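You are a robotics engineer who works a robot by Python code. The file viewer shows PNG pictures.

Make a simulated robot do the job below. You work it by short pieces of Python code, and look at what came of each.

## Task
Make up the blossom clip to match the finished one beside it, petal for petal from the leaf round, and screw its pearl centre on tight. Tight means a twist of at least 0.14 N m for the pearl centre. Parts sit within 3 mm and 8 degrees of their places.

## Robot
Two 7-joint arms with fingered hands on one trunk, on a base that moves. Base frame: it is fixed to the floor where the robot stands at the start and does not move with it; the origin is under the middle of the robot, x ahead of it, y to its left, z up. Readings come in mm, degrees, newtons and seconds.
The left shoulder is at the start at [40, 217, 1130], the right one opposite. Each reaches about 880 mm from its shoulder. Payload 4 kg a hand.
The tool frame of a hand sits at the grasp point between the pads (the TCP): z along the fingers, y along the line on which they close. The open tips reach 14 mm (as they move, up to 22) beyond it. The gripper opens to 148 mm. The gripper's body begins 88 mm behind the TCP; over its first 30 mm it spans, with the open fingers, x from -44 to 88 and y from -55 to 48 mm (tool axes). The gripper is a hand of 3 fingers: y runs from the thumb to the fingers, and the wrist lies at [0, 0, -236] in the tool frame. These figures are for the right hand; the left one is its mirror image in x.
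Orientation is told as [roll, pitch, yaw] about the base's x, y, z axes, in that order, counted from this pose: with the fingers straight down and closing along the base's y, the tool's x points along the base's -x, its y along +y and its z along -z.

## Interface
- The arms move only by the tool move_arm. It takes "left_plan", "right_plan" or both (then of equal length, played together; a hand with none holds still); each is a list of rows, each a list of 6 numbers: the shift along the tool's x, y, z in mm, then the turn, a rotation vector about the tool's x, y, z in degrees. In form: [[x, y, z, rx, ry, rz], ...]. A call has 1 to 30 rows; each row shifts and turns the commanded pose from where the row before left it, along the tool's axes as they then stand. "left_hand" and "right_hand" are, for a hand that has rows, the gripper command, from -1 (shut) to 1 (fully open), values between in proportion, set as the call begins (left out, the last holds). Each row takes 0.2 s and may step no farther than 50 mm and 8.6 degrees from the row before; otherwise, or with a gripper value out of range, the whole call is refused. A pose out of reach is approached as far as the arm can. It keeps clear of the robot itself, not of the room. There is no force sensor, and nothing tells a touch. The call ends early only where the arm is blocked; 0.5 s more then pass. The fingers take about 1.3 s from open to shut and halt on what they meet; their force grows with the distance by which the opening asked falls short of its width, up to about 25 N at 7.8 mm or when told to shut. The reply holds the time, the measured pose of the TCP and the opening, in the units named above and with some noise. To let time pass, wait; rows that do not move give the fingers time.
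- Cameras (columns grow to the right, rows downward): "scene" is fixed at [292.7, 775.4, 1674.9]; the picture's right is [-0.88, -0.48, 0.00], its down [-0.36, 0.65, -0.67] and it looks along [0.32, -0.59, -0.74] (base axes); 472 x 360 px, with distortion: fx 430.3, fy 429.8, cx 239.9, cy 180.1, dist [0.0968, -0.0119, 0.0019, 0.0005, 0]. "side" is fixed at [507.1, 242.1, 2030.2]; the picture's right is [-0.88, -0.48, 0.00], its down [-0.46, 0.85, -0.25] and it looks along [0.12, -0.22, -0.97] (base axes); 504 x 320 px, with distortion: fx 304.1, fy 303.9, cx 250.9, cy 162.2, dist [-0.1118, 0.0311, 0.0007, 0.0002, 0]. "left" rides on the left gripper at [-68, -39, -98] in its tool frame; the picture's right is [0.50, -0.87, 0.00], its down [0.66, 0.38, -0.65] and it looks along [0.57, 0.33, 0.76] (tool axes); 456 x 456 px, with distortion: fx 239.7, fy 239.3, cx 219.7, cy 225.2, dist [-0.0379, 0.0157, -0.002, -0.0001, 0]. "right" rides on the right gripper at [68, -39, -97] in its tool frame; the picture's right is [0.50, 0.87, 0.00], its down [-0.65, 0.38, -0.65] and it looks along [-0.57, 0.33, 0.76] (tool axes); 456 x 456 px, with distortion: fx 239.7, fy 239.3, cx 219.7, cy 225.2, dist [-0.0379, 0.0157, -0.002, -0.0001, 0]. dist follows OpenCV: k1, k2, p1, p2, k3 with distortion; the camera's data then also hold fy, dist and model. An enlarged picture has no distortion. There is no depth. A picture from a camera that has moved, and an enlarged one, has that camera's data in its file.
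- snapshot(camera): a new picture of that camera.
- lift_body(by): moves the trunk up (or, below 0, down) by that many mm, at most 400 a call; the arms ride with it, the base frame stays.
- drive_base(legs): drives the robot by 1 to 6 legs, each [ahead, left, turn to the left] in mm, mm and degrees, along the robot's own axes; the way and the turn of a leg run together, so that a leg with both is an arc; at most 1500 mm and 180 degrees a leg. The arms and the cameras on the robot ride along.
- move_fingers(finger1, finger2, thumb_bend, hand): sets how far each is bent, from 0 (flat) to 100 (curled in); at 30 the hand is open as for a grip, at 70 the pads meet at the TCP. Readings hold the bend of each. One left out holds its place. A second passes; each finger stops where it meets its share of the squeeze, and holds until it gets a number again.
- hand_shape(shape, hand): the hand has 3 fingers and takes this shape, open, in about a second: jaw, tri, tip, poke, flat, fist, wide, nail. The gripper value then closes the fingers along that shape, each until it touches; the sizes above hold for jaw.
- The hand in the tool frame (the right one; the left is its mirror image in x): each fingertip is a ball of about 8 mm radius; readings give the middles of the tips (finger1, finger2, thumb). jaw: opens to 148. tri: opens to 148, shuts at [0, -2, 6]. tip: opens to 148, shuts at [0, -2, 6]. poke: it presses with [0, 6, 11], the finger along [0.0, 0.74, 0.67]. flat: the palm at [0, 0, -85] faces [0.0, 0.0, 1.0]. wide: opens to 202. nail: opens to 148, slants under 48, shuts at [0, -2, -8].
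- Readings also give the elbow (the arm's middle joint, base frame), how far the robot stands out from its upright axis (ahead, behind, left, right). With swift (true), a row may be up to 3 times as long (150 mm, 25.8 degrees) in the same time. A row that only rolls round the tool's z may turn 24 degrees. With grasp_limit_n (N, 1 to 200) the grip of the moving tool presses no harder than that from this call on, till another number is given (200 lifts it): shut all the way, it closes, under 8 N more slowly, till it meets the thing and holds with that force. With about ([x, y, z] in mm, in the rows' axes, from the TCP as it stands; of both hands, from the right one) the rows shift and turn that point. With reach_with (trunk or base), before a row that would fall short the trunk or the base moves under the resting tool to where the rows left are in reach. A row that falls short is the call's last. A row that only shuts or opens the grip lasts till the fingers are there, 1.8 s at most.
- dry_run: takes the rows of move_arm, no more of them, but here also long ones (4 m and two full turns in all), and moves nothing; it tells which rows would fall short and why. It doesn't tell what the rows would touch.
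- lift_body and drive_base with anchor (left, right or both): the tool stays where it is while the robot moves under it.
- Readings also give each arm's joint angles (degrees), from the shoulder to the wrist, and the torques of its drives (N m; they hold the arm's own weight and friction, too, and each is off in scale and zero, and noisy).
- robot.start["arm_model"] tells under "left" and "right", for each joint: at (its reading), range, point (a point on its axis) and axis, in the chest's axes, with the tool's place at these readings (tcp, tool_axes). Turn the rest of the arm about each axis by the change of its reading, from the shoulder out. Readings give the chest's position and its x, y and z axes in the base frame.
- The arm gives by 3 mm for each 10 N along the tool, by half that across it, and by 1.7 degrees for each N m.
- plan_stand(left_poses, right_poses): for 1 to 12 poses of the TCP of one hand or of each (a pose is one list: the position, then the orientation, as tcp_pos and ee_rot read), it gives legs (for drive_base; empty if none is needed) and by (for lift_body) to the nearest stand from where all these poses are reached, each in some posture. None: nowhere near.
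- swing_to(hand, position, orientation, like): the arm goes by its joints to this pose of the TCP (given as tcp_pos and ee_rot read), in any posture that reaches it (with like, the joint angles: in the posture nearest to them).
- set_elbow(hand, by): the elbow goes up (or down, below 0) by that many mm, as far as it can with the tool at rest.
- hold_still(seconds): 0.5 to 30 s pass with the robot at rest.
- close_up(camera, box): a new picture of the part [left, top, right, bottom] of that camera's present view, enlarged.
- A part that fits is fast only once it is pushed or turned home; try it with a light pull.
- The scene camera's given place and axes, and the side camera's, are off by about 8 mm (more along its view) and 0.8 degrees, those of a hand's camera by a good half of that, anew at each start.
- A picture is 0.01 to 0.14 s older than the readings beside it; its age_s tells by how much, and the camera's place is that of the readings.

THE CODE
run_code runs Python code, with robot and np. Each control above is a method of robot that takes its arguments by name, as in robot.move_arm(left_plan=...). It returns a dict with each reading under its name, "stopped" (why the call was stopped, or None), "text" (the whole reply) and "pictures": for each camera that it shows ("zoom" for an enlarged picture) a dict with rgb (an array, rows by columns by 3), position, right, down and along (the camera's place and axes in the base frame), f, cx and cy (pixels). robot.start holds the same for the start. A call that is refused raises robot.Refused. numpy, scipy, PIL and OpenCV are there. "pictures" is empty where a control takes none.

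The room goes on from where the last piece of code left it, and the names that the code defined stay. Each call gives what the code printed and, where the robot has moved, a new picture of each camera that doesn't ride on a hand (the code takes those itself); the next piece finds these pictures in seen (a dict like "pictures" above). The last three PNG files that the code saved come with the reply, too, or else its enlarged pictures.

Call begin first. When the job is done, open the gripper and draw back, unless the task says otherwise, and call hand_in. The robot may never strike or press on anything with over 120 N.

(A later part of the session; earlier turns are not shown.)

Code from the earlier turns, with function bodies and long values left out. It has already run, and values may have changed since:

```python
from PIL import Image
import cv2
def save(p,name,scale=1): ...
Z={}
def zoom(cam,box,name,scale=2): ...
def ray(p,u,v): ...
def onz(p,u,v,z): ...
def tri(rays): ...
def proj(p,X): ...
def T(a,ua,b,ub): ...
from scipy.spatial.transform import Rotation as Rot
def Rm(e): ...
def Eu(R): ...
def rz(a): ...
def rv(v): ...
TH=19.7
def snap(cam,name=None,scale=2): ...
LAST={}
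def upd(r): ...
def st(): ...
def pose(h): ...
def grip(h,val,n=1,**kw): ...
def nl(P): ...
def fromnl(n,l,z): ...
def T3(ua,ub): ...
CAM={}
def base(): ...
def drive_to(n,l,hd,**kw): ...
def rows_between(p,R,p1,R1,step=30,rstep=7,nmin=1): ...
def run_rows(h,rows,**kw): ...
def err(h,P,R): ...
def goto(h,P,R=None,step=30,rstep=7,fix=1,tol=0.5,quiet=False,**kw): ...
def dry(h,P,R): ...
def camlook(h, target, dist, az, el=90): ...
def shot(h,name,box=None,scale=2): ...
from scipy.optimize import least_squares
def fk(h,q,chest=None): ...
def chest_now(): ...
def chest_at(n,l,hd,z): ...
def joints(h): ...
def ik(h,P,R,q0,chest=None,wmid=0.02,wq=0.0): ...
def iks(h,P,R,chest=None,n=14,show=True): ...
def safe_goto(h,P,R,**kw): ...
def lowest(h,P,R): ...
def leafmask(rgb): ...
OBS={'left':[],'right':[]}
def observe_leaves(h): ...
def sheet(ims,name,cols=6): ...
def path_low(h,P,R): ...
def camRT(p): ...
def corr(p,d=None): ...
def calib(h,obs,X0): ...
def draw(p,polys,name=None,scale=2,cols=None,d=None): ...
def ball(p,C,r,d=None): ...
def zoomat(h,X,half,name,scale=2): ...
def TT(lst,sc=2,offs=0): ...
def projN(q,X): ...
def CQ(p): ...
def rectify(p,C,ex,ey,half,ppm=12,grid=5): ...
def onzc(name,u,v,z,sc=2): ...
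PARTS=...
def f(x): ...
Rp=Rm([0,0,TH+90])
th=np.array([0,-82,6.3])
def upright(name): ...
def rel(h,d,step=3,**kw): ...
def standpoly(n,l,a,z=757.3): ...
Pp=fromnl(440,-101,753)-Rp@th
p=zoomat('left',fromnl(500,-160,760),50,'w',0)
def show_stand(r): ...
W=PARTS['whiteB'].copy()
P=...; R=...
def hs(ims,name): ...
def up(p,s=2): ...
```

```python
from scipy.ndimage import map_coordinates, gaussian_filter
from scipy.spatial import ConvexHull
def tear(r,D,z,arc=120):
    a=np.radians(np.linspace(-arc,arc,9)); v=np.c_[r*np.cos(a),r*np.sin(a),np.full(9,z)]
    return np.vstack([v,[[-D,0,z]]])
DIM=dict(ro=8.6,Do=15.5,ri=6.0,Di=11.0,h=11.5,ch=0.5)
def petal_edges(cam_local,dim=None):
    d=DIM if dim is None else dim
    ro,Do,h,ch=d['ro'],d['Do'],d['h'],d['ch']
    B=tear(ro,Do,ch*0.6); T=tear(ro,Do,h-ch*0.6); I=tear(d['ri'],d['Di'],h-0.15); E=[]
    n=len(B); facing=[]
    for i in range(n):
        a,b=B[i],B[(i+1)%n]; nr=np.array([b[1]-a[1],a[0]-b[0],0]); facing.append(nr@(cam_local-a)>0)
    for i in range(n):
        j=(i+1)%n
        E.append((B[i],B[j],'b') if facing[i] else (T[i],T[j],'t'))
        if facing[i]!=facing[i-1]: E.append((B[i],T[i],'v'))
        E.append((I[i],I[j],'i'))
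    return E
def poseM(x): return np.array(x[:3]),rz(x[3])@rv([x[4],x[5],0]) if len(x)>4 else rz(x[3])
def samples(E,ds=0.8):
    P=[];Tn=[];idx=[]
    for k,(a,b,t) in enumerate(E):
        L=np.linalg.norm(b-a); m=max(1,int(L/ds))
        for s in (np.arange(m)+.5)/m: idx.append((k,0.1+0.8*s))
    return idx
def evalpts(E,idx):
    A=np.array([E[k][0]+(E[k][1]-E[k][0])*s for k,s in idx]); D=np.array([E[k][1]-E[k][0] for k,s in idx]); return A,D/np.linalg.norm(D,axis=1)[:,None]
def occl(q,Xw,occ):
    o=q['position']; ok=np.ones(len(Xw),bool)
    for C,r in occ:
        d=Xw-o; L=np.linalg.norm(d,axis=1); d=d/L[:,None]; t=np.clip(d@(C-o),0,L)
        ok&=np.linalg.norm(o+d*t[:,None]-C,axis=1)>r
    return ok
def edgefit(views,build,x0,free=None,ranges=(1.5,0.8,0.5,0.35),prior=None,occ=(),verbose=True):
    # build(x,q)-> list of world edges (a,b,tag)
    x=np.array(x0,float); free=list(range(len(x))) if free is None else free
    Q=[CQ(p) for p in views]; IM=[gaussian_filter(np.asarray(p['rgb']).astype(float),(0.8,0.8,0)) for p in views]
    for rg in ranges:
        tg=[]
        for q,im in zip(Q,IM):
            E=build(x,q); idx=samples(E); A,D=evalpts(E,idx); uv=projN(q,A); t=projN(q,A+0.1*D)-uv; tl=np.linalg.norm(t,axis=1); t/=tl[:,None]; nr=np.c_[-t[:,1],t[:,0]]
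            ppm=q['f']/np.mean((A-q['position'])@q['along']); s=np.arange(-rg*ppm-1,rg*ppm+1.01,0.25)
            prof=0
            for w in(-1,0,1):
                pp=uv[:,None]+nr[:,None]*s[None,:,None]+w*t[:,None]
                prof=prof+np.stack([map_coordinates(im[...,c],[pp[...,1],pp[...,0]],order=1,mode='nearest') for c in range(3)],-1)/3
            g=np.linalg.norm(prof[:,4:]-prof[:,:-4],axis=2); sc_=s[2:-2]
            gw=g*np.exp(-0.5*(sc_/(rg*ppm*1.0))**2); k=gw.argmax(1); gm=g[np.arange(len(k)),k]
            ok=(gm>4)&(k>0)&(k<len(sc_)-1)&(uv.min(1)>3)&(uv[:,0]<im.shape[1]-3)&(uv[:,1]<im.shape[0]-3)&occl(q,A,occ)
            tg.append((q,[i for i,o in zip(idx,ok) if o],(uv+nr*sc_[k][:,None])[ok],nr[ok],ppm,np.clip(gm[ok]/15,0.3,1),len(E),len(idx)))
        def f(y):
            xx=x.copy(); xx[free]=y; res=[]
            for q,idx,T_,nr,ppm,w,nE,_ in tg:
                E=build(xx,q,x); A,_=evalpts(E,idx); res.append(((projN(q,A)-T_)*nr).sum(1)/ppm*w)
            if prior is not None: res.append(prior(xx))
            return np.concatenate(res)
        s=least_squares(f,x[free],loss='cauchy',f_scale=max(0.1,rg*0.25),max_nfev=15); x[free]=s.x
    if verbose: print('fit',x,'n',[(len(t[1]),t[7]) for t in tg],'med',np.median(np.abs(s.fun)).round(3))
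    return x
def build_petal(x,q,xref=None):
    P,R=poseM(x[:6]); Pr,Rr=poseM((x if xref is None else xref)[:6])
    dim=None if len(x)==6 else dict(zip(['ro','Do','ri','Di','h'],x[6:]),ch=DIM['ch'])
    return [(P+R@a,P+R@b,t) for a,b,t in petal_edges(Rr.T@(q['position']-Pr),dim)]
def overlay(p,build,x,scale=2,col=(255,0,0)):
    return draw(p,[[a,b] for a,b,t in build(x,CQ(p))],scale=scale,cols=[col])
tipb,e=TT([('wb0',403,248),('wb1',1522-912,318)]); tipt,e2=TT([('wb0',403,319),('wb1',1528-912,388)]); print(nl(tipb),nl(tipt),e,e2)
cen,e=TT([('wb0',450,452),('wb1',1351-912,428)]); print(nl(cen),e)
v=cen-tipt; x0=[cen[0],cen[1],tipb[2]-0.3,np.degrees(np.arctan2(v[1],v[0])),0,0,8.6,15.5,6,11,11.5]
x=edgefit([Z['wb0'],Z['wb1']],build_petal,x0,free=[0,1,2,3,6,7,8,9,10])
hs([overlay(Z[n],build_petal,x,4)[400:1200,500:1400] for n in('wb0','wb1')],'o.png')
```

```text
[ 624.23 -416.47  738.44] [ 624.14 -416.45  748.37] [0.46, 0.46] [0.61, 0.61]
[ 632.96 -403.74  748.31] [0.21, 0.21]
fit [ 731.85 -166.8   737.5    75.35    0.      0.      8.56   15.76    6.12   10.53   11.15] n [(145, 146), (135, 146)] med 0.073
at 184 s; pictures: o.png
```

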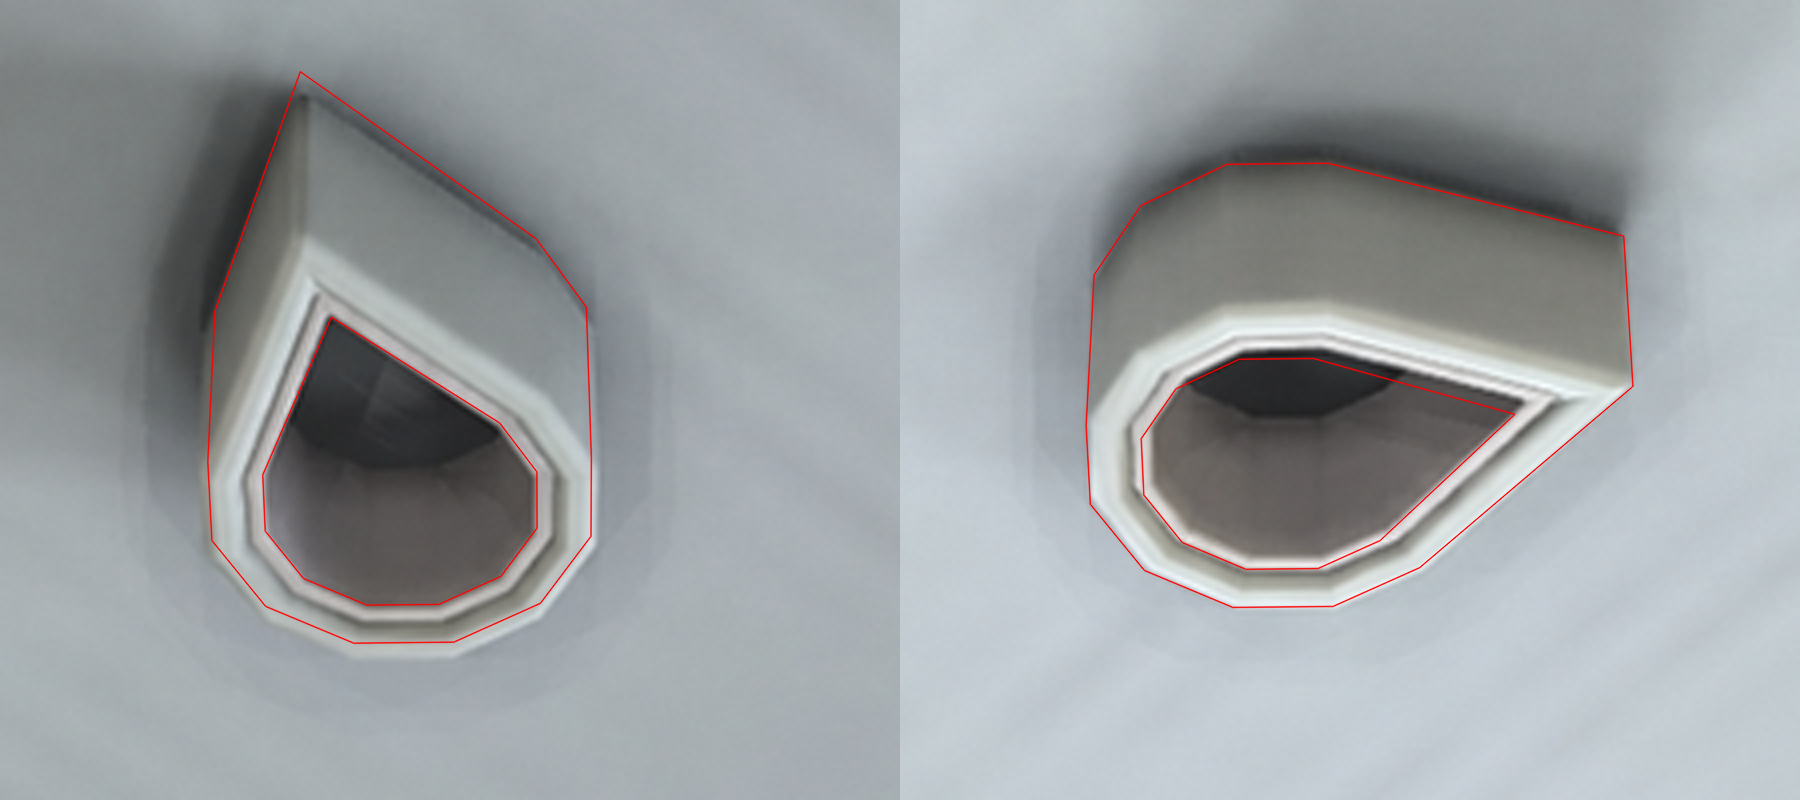

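```python
xs=[]
for n in('wb0','wb1'):
    x1=np.array([731.85,-166.8,738.0,75.35,0,0,8.6,15.6,6.1,10.8,11.0])
    x1=edgefit([Z[n]],build_petal,x1,free=[0,1,3],ranges=(1.5,1,0.6))
    x1=edgefit([Z[n]],build_petal,x1,free=[0,1,3,6,7,8,9,10],ranges=(0.5,0.4,0.3)); xs.append(x1)
hs([overlay(Z[n],build_petal,x1,4)[400:1200,500:1400] for n,x1 in zip(('wb0','wb1'),xs)],'o.png')
```

```text
fit [ 731.77 -166.73  738.     76.53    0.      0.      8.6    15.6     6.1    10.8    11.  ] n [(143, 144)] med 0.116
fit [ 732.28 -166.07  738.     75.49    0.      0.      8.88   16.01    6.08   11.08    9.94] n [(144, 144)] med 0.035
fit [ 732.57 -167.28  738.     73.09    0.      0.      8.6    15.6     6.1    10.8    11.  ] n [(144, 144)] med 0.119
fit [ 731.73 -167.19  738.     76.13    0.      0.      9.     15.44    6.13   10.81   10.13] n [(140, 140)] med 0.035
at 184 s; pictures: o.png
```

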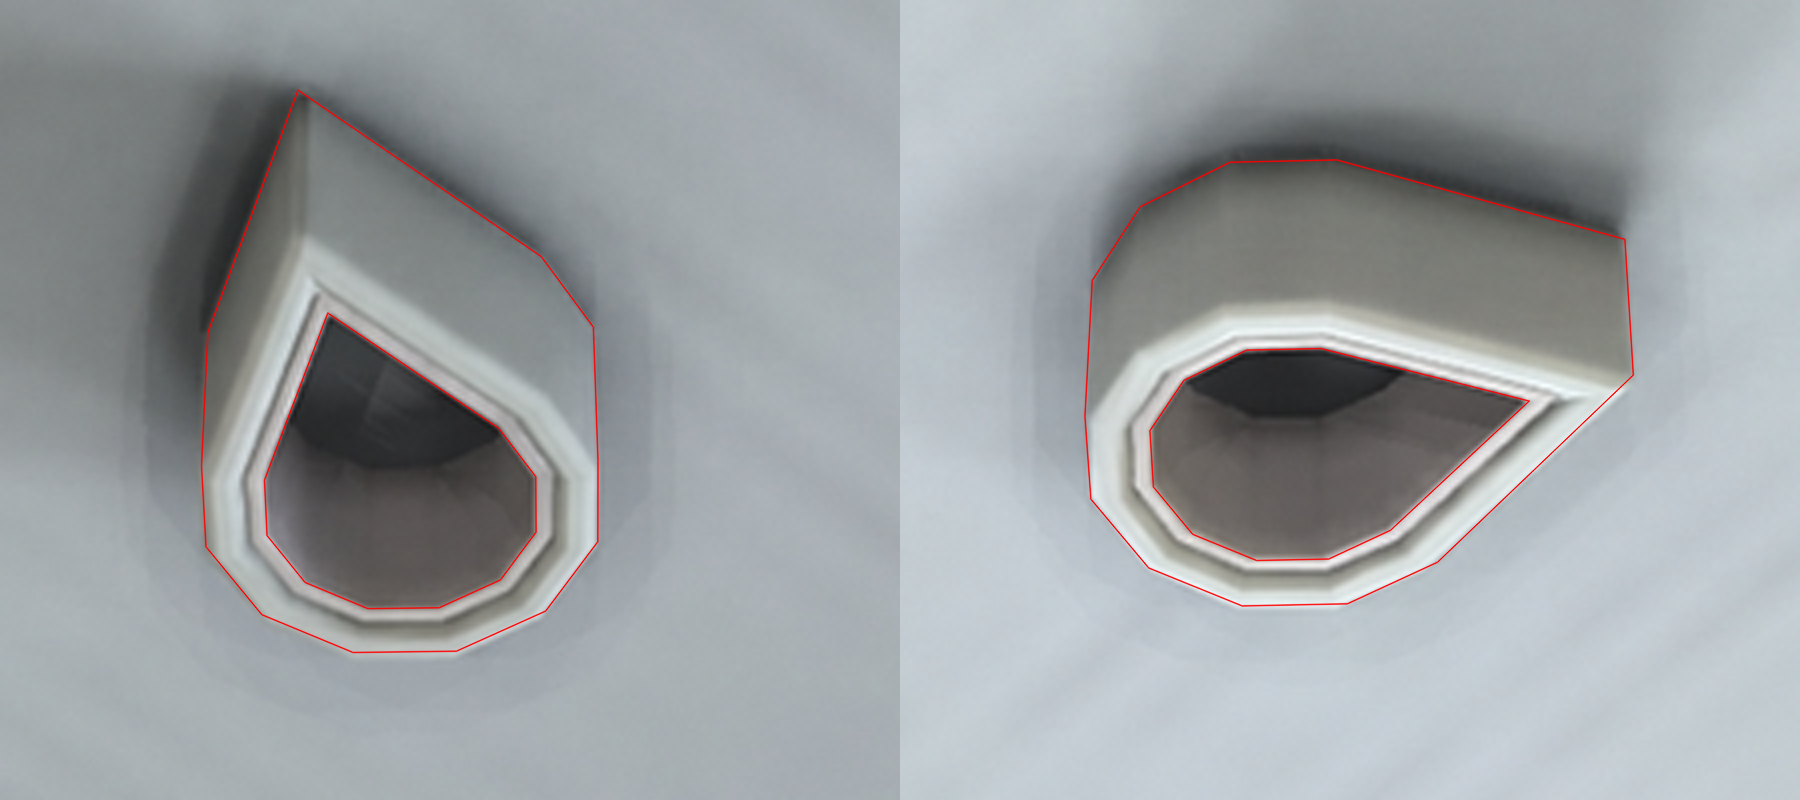

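```python
DIM.update(ro=8.9,Do=15.7,ri=6.1,Di=10.9,h=10.15)
ZT=738.0
PW=np.array([732.0,-166.6,ZT,75.8,0,0])
def gval(w): return w/74-1
upd(robot.hand_shape(shape='tri',hand='right')); grip('right',gval(42))
Rg=Rm([0,0,PW[3]-30])
safe_goto('right',np.array([PW[0],PW[1],ZT+60]),Rg)
goto('right',np.array([PW[0],PW[1],ZT+32]),Rg,step=10)
def tips_w(h):
    P,R=pose(h); return P+np.array(LAST[h+'_fingertips'])@R.T
def occ_f(h,r=11.5):
    P,R=pose(h); out=[]
    for t in np.array(LAST[h+'_fingertips']):
        u=np.array([t[0],t[1],0]); u/=np.linalg.norm(u); ax=u*0.62+np.array([0,0,-0.78])
        for s in(0,5,10,15,20,28): out.append((P+R@(t+ax*s+u*1),r-2 if s==0 else r))
    return out
p=zoomat('right',PW[:3]+[0,0,12],48,'h0',0)
x=edgefit([p],build_petal,PW,free=[0,1,3],occ=occ_f('right'))
im=draw(p,[[a,b] for a,b,t in build_petal(x,CQ(p))]+[ball(p,t,8) for t in tips_w('right')],'o.png')
print(LAST['right_fingertips'],pose('right')[0])
```

```text
right at nl [ 632.4  -403.18  798.4 ] err [ 0.7 -0.2 -0.4] 0.33
right at nl [ 631.56 -402.56  768.9 ] err [ 1.7 -0.5  1.1] 0.32
fit [ 732.62 -165.58  738.     74.45    0.      0.  ] n [(123, 142)] med 0.044
[[24.8, 14.3, 6.2], [-24.7, 13.9, 5.8], [0.5, -29.5, 6.0]] [ 730.3 -166.1  768.9]
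at 192 s; pictures: scene, side, o.png
```

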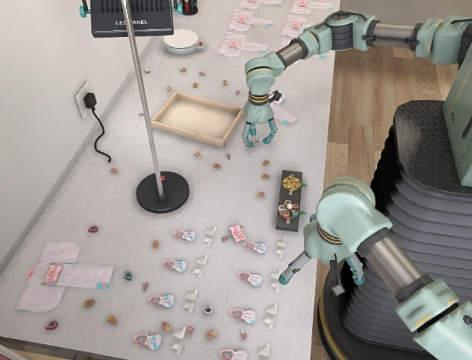

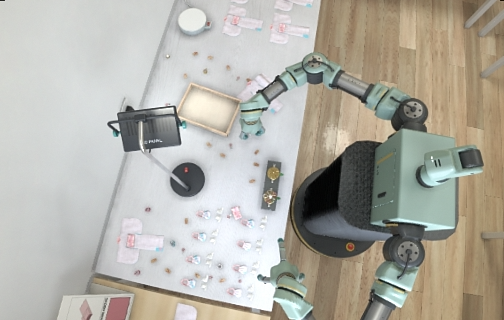

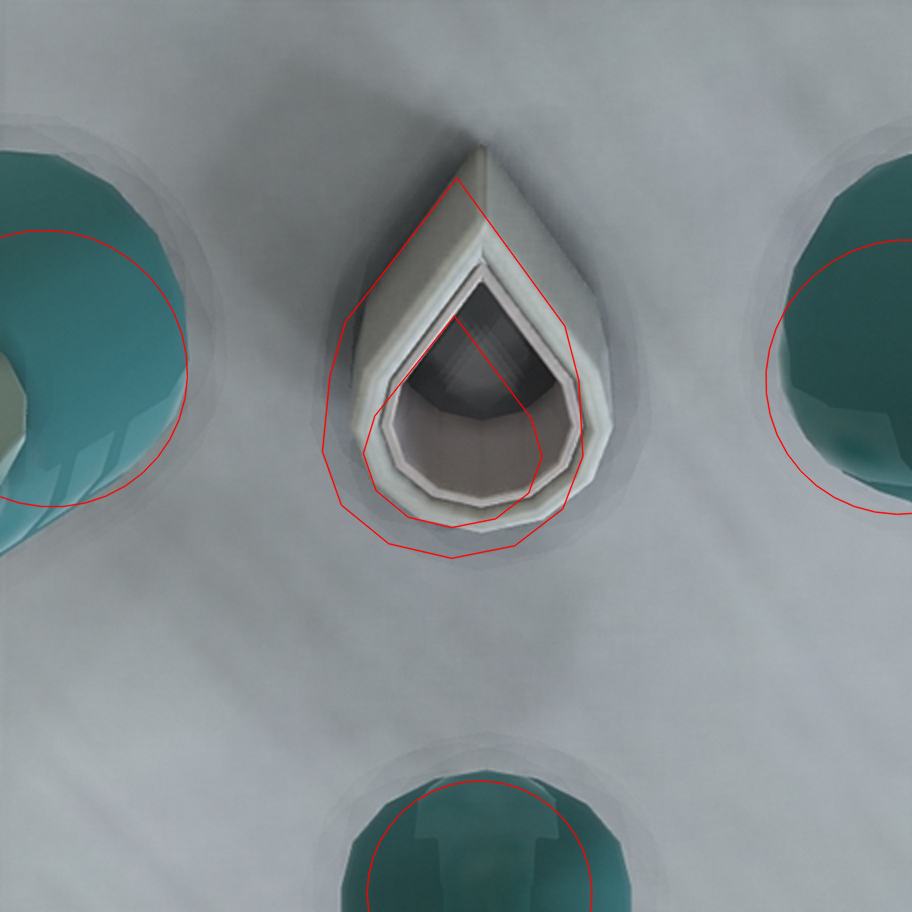

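```python
def coarse(p,build,x,rng=5,occ=(),yaws=(0,),shift='plane'):
    q=CQ(p); im=gaussian_filter(np.asarray(p['rgb']).astype(float),(1.2,1.2,0)); gy,gx=np.gradient(im,axis=(0,1)); best=(-1,None)
    for dy in yaws:
        xx=np.array(x,float); xx[3]+=dy
        E=build(xx,q); A,D=evalpts(E,samples(E)); ok=occl(q,A,occ); A,D=A[ok],D[ok]
        uv=projN(q,A); t=projN(q,A+0.1*D)-uv; t/=np.linalg.norm(t,axis=1)[:,None]; nr=np.c_[-t[:,1],t[:,0]]
        ppm=q['f']/np.mean((A-q['position'])@q['along']); g=np.arange(-rng*ppm,rng*ppm+.1,1.5); H,W_=im.shape[:2]
        sx,sy=np.meshgrid(g,g); U=np.clip(np.round(uv[None,:,0]+sx.ravel()[:,None]).astype(int),0,W_-1); V=np.clip(np.round(uv[None,:,1]+sy.ravel()[:,None]).astype(int),0,H-1)
        gn=np.linalg.norm(gx[V,U]*nr[None,:,0,None]+gy[V,U]*nr[None,:,1,None],axis=2); gt=np.linalg.norm(gx[V,U]*t[None,:,0,None]+gy[V,U]*t[None,:,1,None],axis=2)
        sc_=np.sqrt(np.clip(gn-gt,0,15)).mean(1); k=sc_.argmax()
        if sc_[k]>best[0]:
            c0=xx[:3]; u0=projN(q,c0)+[sx.ravel()[k],sy.ravel()[k]]
            if shift=='plane': xx[:3]=onz(q,u0[0],u0[1],c0[2])
            else:
                o,dv=ray(q,*u0); xx[:3]=o+dv*np.linalg.norm(c0-o)
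            best=(sc_[k],xx)
    return best[1]
def fit_flat(p,x,occ=(),rng=6,yaws=(-8,-4,0,4,8),build=None,verbose=True):
    build=build or build_petal
    x=coarse(p,build,x,rng,occ,yaws); return edgefit([p],build,x,free=[0,1,3],occ=occ,ranges=(0.6,0.4,0.3),verbose=verbose)
x=fit_flat(p,PW,occ_f('right'))
x2=edgefit([p],build_petal,x,free=[0,1,2,3],ranges=(0.4,0.3))
draw(p,[[a,b] for a,b,t in build_petal(x,CQ(p))],'o.png')
print(p['position']-pose('right')[1]@CAM['right'][0],pose('right')[0])
```

```text
fit [ 730.05 -167.53  738.     76.14    0.      0.  ] n [(142, 142)] med 0.04
fit [ 729.95 -167.93  738.69   75.95    0.      0.  ] n [(142, 142)] med 0.039
[ 730.09 -165.49  769.1 ] [ 730.3 -166.1  768.9]
at 192 s; pictures: o.png
```

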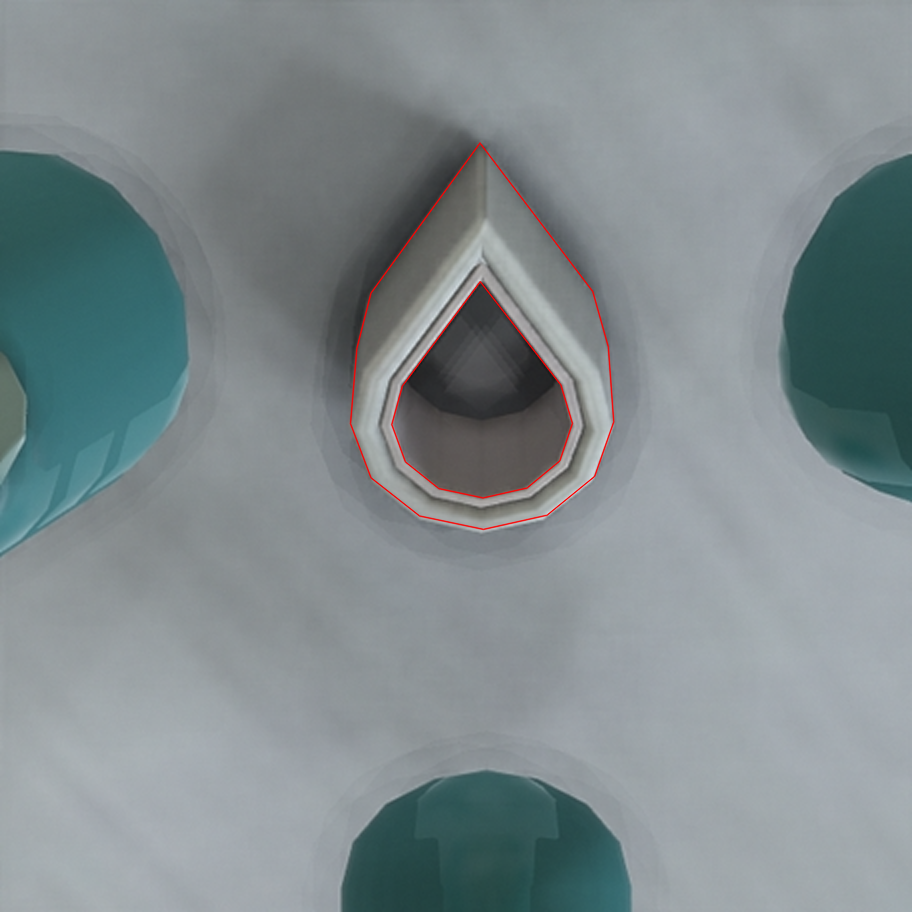

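```python
for h in('left','right'):
    ps=[v for v in Z.values() if v.get('hand')==h and 'tcp' in v]+[o['p'] for o in OBS[h]]
    pcs=np.array([v['tcp'][1].T@(camRT(v)[0]-v['tcp'][0]) for v in ps]); Rc=Rot.from_matrix(np.array([v['tcp'][1].T@camRT(v)[1] for v in ps])).mean().as_matrix()
    CAM[h]=(np.median(pcs,0),Rc); print(h,len(ps),CAM[h][0],pcs.std(0))
def tool_of(p):
    o,Rw=camRT(p); pc,Rc=CAM[p['hand']]; R=Rw@Rc.T; return o-R@pc,R
PW=x.copy(); Pt,Rt=tool_of(p); d=PW[:3]-Pt; print(d)
rel('right',[d[0],d[1],-8],4)
P,R=camlook('left',fromnl(632,-403,755),340,272,22); print(nl(P),path_low('left',P,R),Eu(R))
safe_goto('left',P+[0,0,70],R); print(path_low('left',P,R))
safe_goto('left',P,R)
p=zoomat('left',PW[:3]+[0,0,25],38,'w',0)
Image.fromarray(draw(p,[[a,b] for a,b,t in build_petal(PW,CQ(p))]+[ball(p,t,8) for t in tips_w('right')])).rotate(180).save('w.png'); shot('left','wf'); print(pose('right')[0])
```

```text
left 40 [-68.36 -38.58 -97.36] [0.94 0.77 0.67]
right 49 [ 67.73 -39.05 -96.8 ] [0.79 0.75 0.99]
[ -1.09  -0.87 -32.03]
[ 625.69 -202.17  831.66] 799.094658015218 [ 14.44  23.3  144.68]
left at nl [ 624.38 -200.72  900.9 ] err [ 1.72 -0.92  0.76] 0.28
799.094658015218
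left at nl [ 627.39 -203.61  830.6 ] err [-2.08  0.78  1.06] 0.11
[ 729.5 -166.3  760.3]
at 200 s; pictures: scene, side, w.png, wf.png
```

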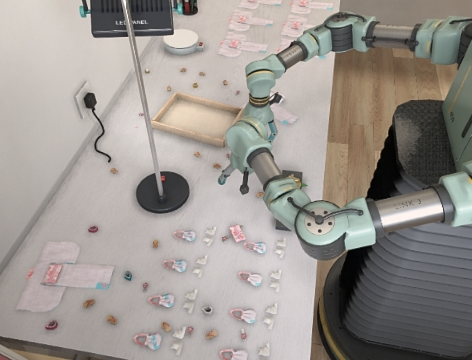

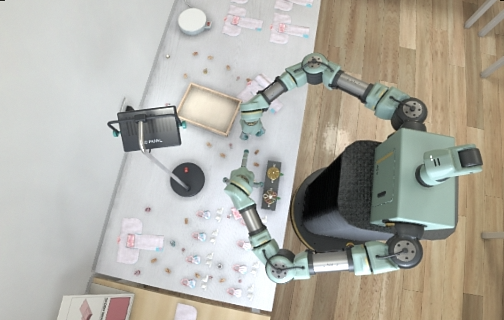

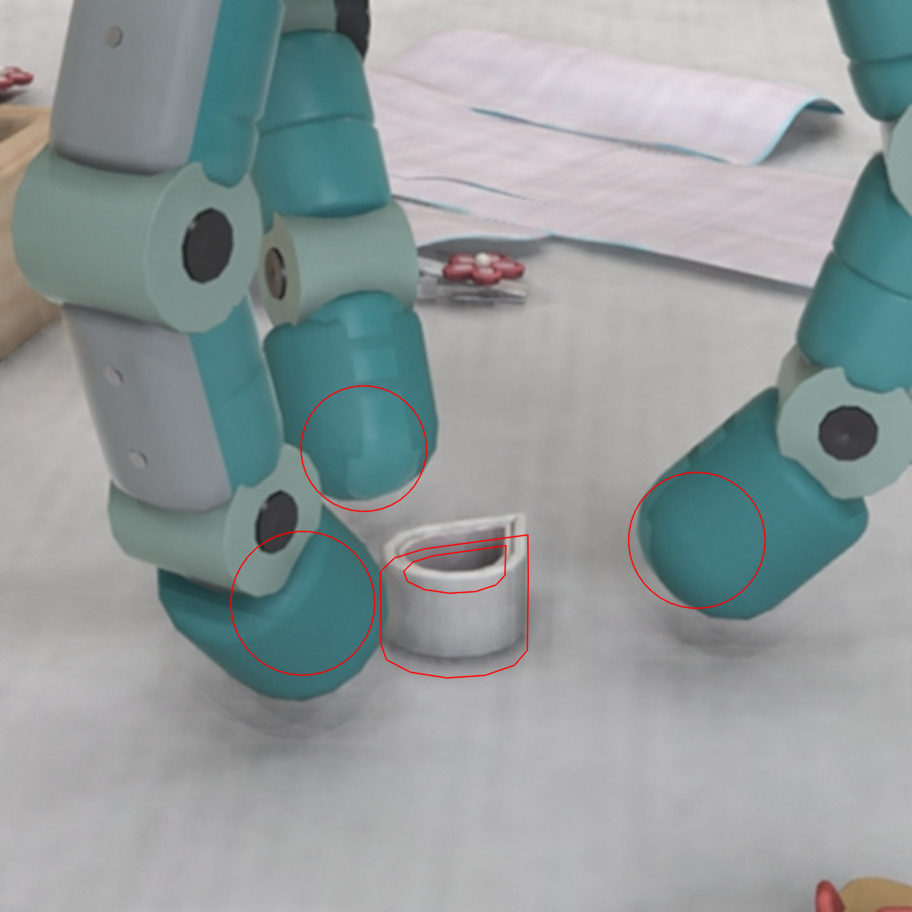

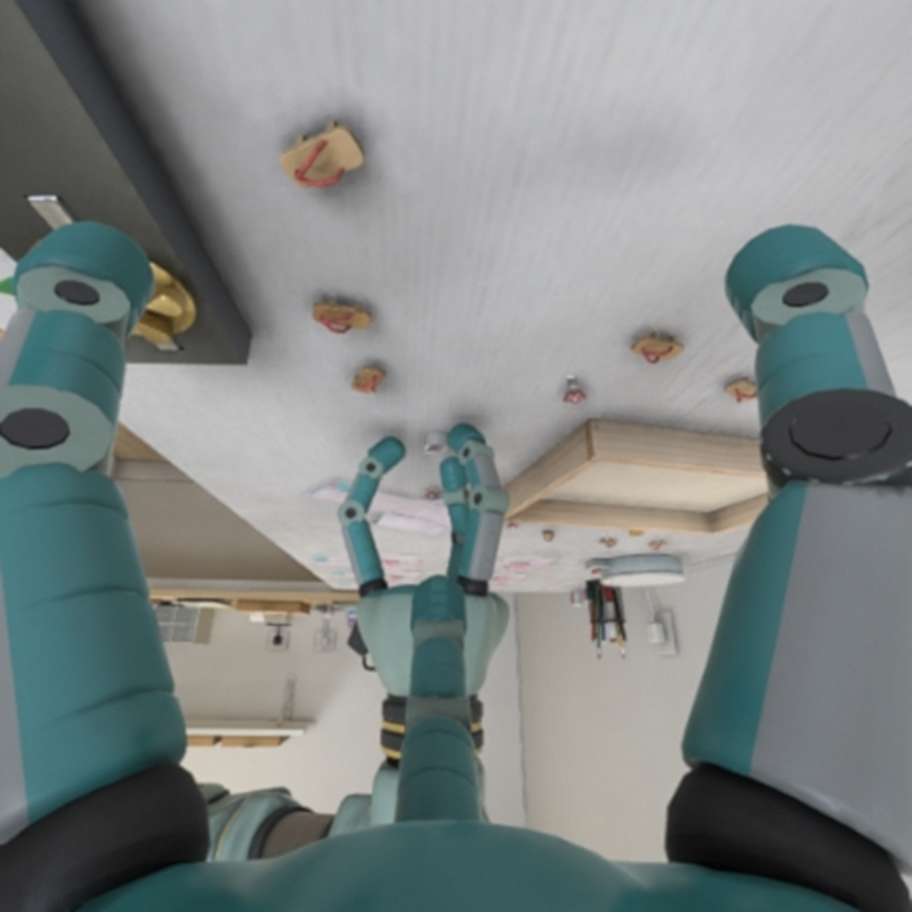

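```python
q=CQ(Z['w']); p0=robot.snapshot(camera='left')['pictures']['left']; p0=dict(p0,hand='left'); u,v=proj(corr(p0),PW[:3]+[0,0,15]); BOX=[u-38,v-38,u+38,v+38]
def tealmask(rgb):
    hsv=cv2.cvtColor(np.asarray(rgb).astype(np.uint8),cv2.COLOR_RGB2HSV); return (hsv[...,0]>82)&(hsv[...,0]<100)&(hsv[...,1]>90)
ims=[]
for i in range(6):
    if i: rel('right',[0,0,-1.5],1.5)
    p=shot('left','tmp',BOX,0); m=tealmask(p['rgb']); 
    a=np.nonzero(m[:,:170].sum(1)>3)[0].min(); b=np.nonzero(m[:,270:].sum(1)>3)[0].min()
    gx=Z['tmp']['rgb'][150:260,200:250].mean((1,2)); 
    print(i,pose('right')[0],a,b,np.argmin(gx[:60])+150,LAST['right_joint torques'],[t[2] for t in LAST['right_fingertips']])
    ims.append(np.rot90(np.asarray(p['rgb']).astype(np.uint8),2)[150:400])
sheet(ims,'o.png',3)
```

```text
0 [ 729.5 -166.3  760.3] 187 147 166 [19.77, 1.05, 3.83, 2.33, -0.21, 0.05, 0.26] [6.2, 5.8, 6.0]
1 [ 728.7 -165.   760. ] 183 140 169 [20.29, 0.56, 3.81, 2.61, -0.21, 0.13, 0.26] [6.2, 5.8, 6.0]
2 [ 729.5 -166.4  759.1] 178 136 169 [19.01, 0.51, 4.1, 2.27, -0.18, -0.05, 0.19] [6.2, 5.8, 6.0]
3 [ 730.5 -165.7  757.1] 171 128 169 [19.38, 0.68, 4.16, 1.7, -0.19, -0.04, 0.24] [6.2, 5.8, 6.0]
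4 [ 729.  -166.5  756.5] 166 123 169 [19.05, 0.66, 3.96, 2.37, -0.23, -0.03, 0.14] [6.2, 5.8, 6.0]
5 [ 728.6 -166.4  756.3] 164 122 169 [18.18, 1.68, 3.52, 2.66, -0.2, 0.08, 0.27] [6.2, 5.8, 6.0]
at 204 s; pictures: scene, side, o.png
```

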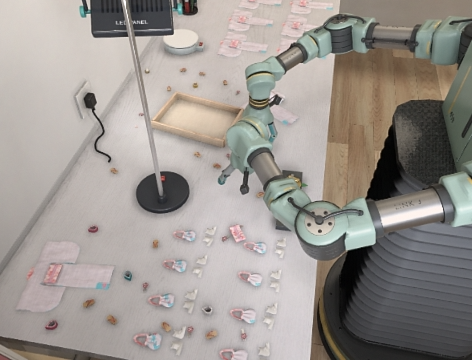

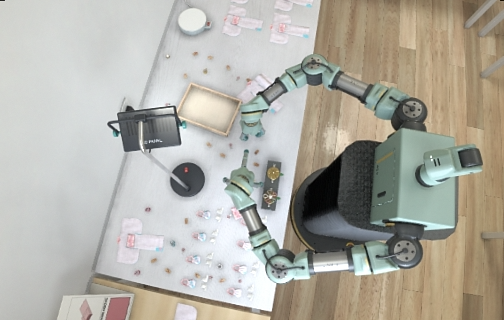

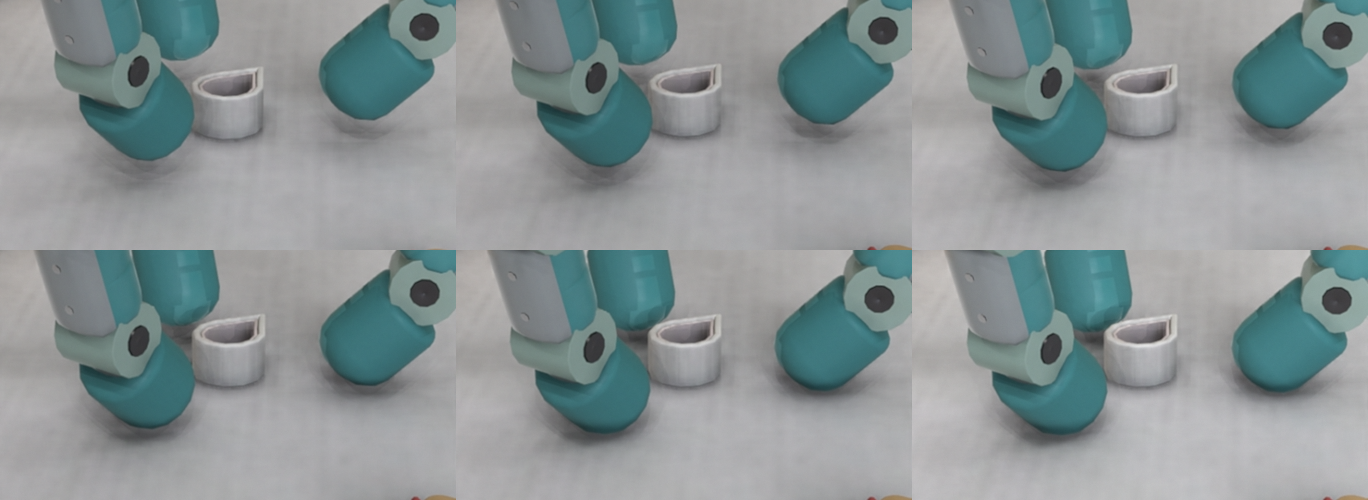

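```python
rel('right',[0,0,1.3],1.5)
def side(): return np.rot90(np.asarray(shot('left','tmp',BOX,0)['rgb']).astype(np.uint8),2)
ims=[side()]
r=grip('right',gval(24)); ims.append(side()); print(r['right_gripper_width'],r['right_fingertips'])
r=grip('right',-1,grasp_limit_n=4); ims.append(side()); print(r['right_gripper_width'],r['right_fingertips'],r['right_bend'],pose('right')[0])
rel('right',[0,0,12],4); ims.append(side()); print(LAST['right_gripper_width'],LAST['right_fingertips'])
sheet([cv2.resize(i[100:400,50:400],None,fx=2,fy=2,interpolation=cv2.INTER_CUBIC) for i in ims],'o.png',2)
p=zoomat('right',pose('right')[0]+[0,0,-12],45,'h1')
print(LAST['text'])
```

```text
22.1 [[12.9, 8.2, 3.8], [-12.2, 6.4, 3.6], [0.8, -16.8, 5.3]]
21.6 [[14.1, 8.2, 4.2], [-13.0, 6.8, 4.6], [0.8, -16.8, 5.3]] [67.0, 67.0, 64.0] [ 728.5 -165.5  755.5]
20.6 [[12.9, 8.0, 5.0], [-13.0, 6.8, 4.6], [0.8, -16.8, 5.3]]
clock: 207.7
left_tcp_pos: [659.3, 20.1, 830.2]
left_ee_rot: [14.3, 23.4, 144.6]
left_gripper_width: 147.9
left_shape: jaw
left_bend: [30.0, 30.0, 30.0]
left_fingertips: [[-71.2, 41.0, 5.3], [70.2, 41.1, 6.0], [0.0, -81.6, 6.6]]
left_joint angles: [70.6, 20.5, -73.2, 80.7, -120.9, 86.5, 62.4]
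left_joint torques: [27.28, 0.4, 3.84, 1.64, 0.21, -0.13, 0.04]
left_elbow: [373.4, 266.3, 1022.2]
right_tcp_pos: [729.2, -164.8, 766.1]
right_ee_rot: [-0.1, 0.1, 45.8]
right_gripper_width: 20.6
right_shape: tri
right_bend: [67.0, 67.0, 64.0]
right_fingertips: [[12.9, 8.0, 5.0], [-13.0, 6.8, 4.6], [0.8, -16.8, 5.3]]
right_joint angles: [76.7, 32.0, -90.5, 78.6, -129.2, 96.2, 81.7]
right_joint torques: [20.03, 1.46, 3.68, 2.28, -0.26, 0.14, 0.25]
right_elbow: [586.9, -407.3, 1054.0]
right joints allow a turn about the tool's z of: [110.0, -260.0]
trunk travel left (down, up): [-300.0, 206.0]
robot x, y, heading: [127.0, -159.0, 19.2]
stands out: [645.0, 276.0, 393.0, 453.0]
chest position: [130.4, -157.1, 1131.1]
chest axes: [[0.945, 0.327, -0.0053], [-0.327, 0.945, 0.0004], [0.0052, 0.0013, 1.0]]
at 208 s; pictures: scene, side, o.png, h1.png
```

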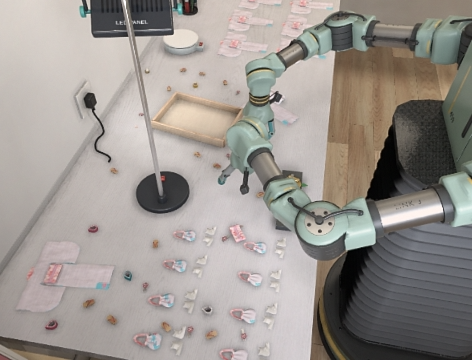

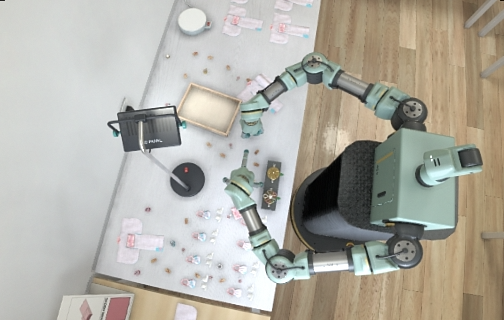

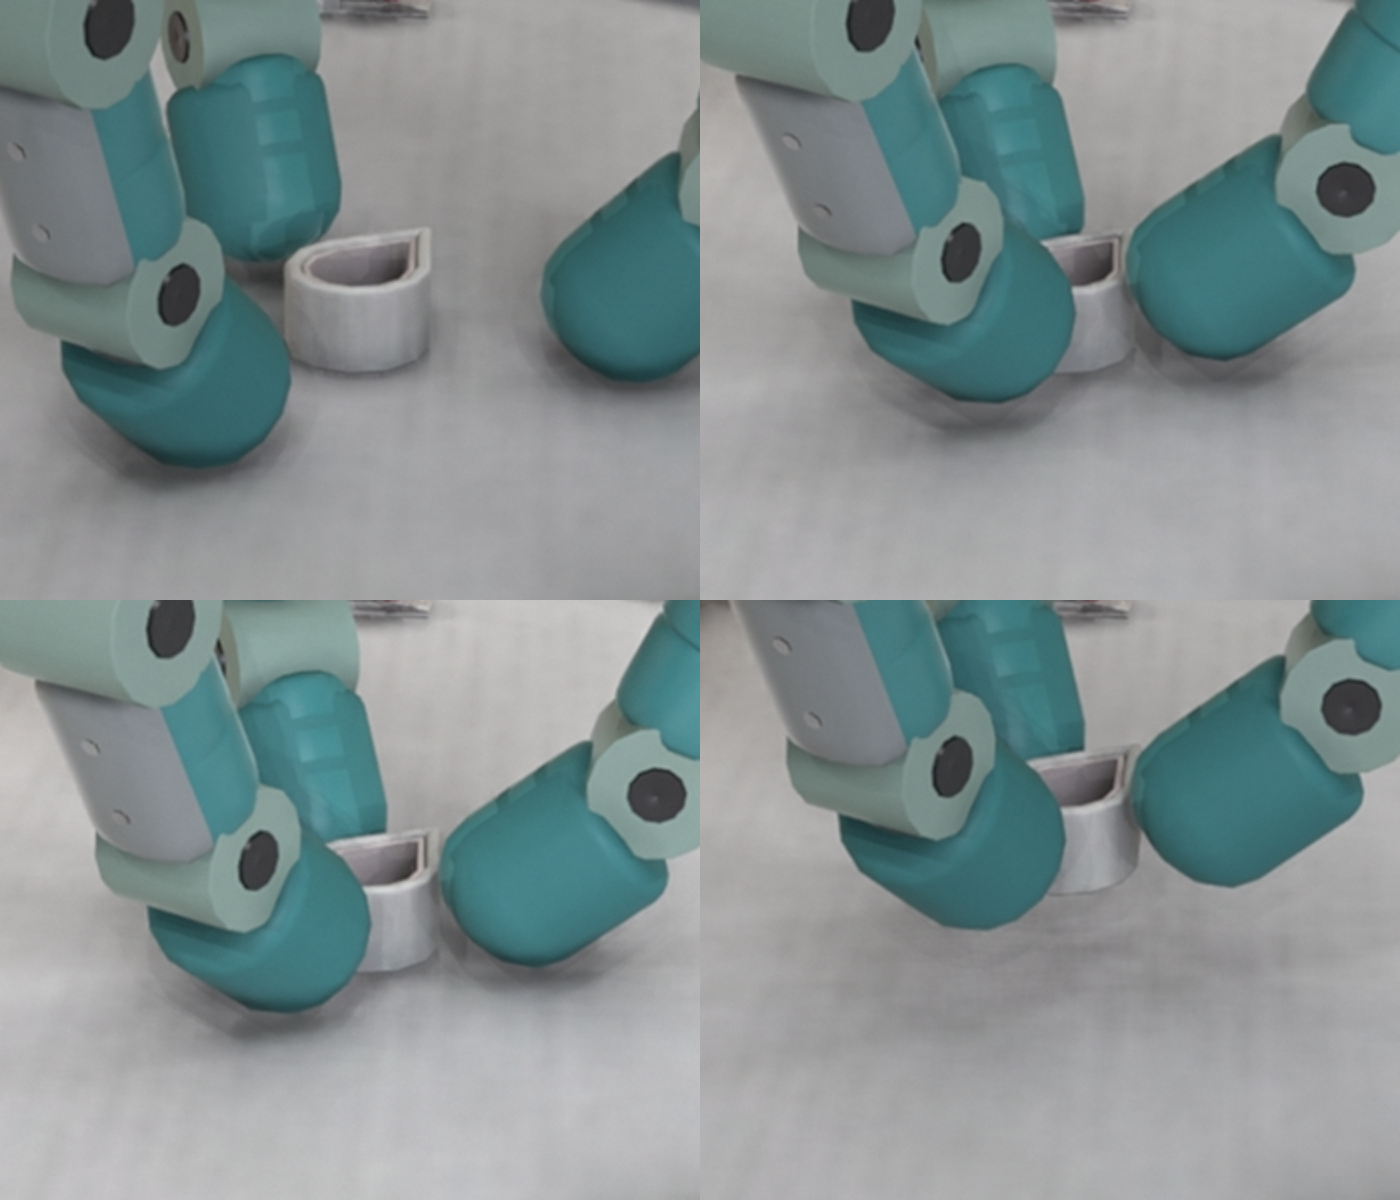

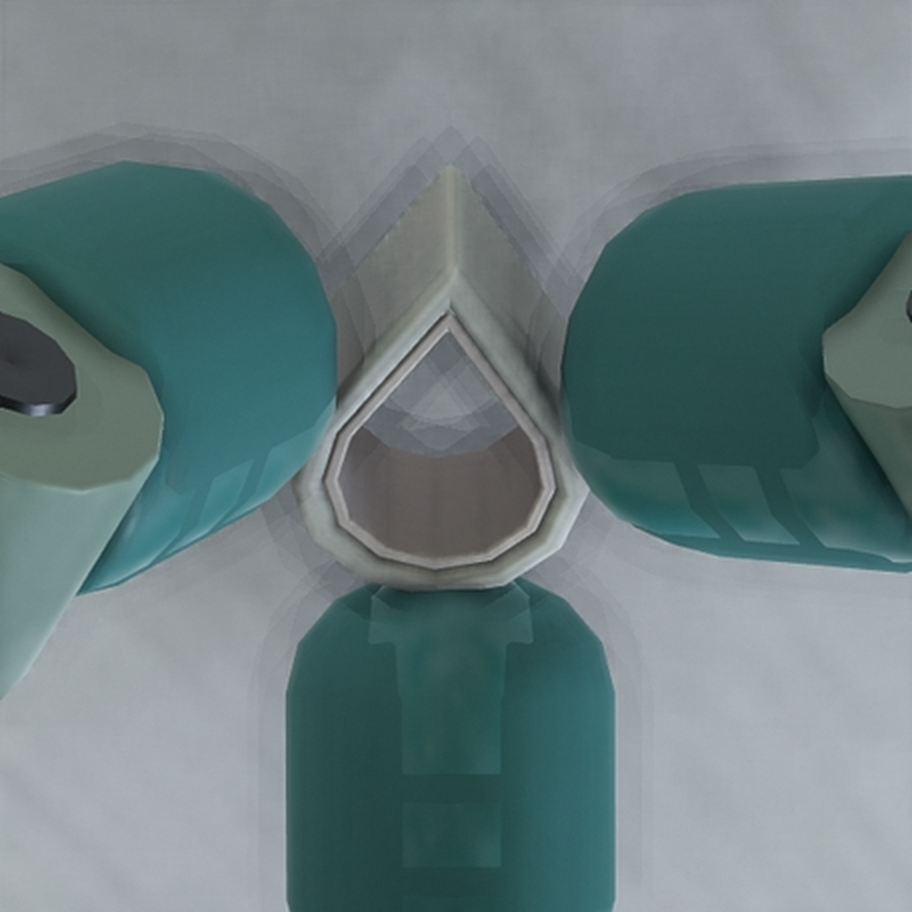

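```python
def x_from(P,R):
    yaw=np.degrees(np.arctan2(R[1,0],R[0,0]))
    for _ in range(5):
        w=Rot.from_matrix(rz(-yaw)@R).as_rotvec(degrees=True); yaw+=w[2]
    w=Rot.from_matrix(rz(-yaw)@R).as_rotvec(degrees=True)
    return np.r_[P,yaw,w[:2]]
def to_tool(p,x):
    Pt,Rt=tool_of(p); P,R=poseM(x); return Rt.T@(P-Pt),Rt.T@R
def from_tool(p,H):
    Pt,Rt=tool_of(p); return x_from(Pt+Rt@H[0],Rt@H[1])
def fit_held(p,x0,occ,rng=3,build=None,yaws=(-6,-3,0,3,6)):
    build=build or build_petal
    x=coarse(p,build,x0,rng,occ,yaws,shift='ray')
    x=edgefit([p],build,x,free=[0,1,3],occ=occ,ranges=(0.6,),verbose=False)
    return edgefit([p],build,x,occ=occ,ranges=(0.5,0.35,0.25,0.25))
p=Z['h1']; Pt,Rt=tool_of(p)
x0=np.r_[Pt+[0,0,-17.5],PW[3],0,0]
x=fit_held(p,x0,occ_f('right',10.5)); H=to_tool(p,x); print(H[0],x[:3]-Pt)
Image.fromarray(overlay(p,build_petal,x)).save('o.png')
```

```text
fit [ 729.47 -167.55  749.79   73.01   -0.42    1.61] n [(98, 142)] med 0.027
[ 1.33 -0.66 17.68] [ -0.42  -1.43 -17.68]
at 208 s; pictures: o.png
```

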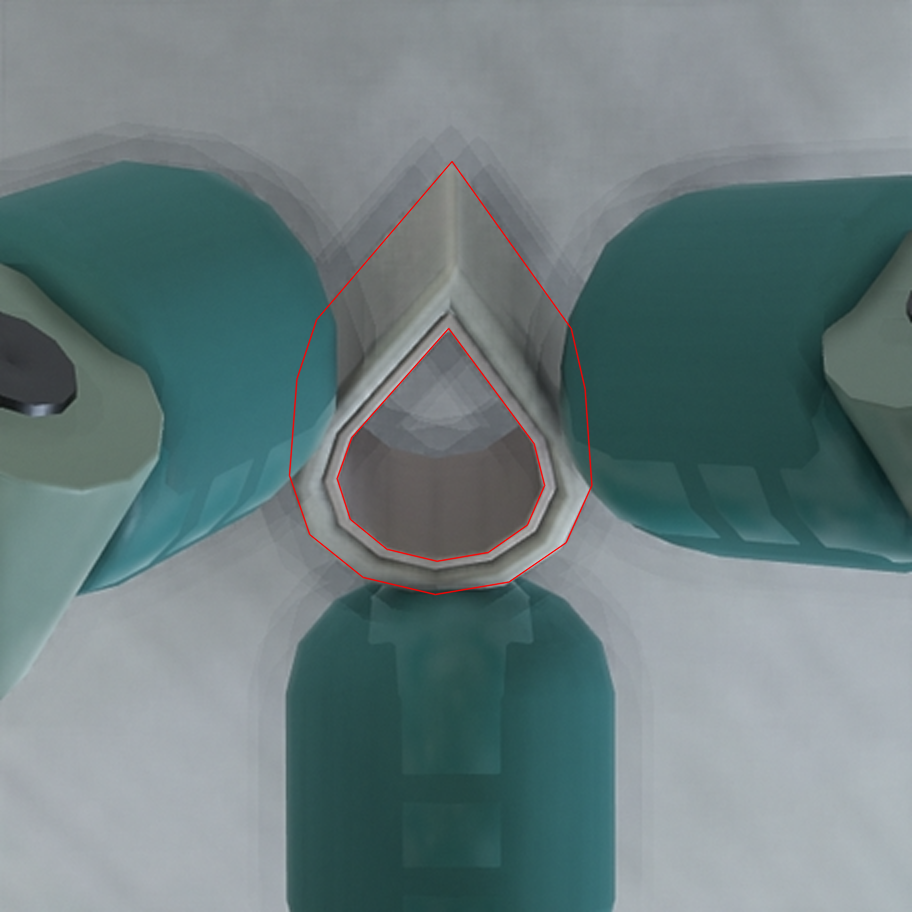

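```python
rel('right',[0,0,-8.5],3)
pa=zoomat('right',pose('right')[0]+[0,0,-12],45,'ha',0); la=shot('left','la',BOX,0)
xa=fit_held(pa,from_tool(pa,H),occ_f('right',10.5)); print(to_tool(pa,xa)[0])
r=grip('right',gval(32)); print(r['right_gripper_width'],r['right_fingertips'])
pb=zoomat('right',pose('right')[0]+[0,0,-12],45,'hb',0); lb=shot('left','lb',BOX,0)
xb=fit_held(pb,np.r_[xa[:2],ZT,xa[3],0,0],occ_f('right',10.5)); print(to_tool(pb,xb)[0])
xb=edgefit([pb],build_petal,np.r_[xb[:4],0,0],free=[0,1,2,3],occ=occ_f('right',10.5),ranges=(.4,.3)); print(to_tool(pb,xb)[0])
a=np.hstack([overlay(pa,build_petal,xa,1.5),overlay(pb,build_petal,xb,1.5)]); b=np.hstack([np.rot90(up(x_,3),2)[300:950,350:1034] for x_ in(la,lb)])
Image.fromarray(np.vstack([a,b])).save('o.png')
```

```text
fit [ 731.01 -168.9   742.74   75.37   -1.      1.71] n [(107, 142)] med 0.017
[ 2.01 -1.33 17.09]
31.4 [[20.2, 11.2, 6.3], [-20.0, 10.9, 6.0], [-0.4, -23.8, 5.9]]
fit [ 732.08 -168.51  738.09   77.5    -0.61   -1.26] n [(142, 142)] med 0.019
[ 1.51 -2.04 20.1 ]
fit [ 731.96 -168.73  738.19   77.62    0.      0.  ] n [(142, 142)] med 0.028
[ 1.75 -2.1  20.  ]
at 210 s; pictures: scene, side, o.png
```

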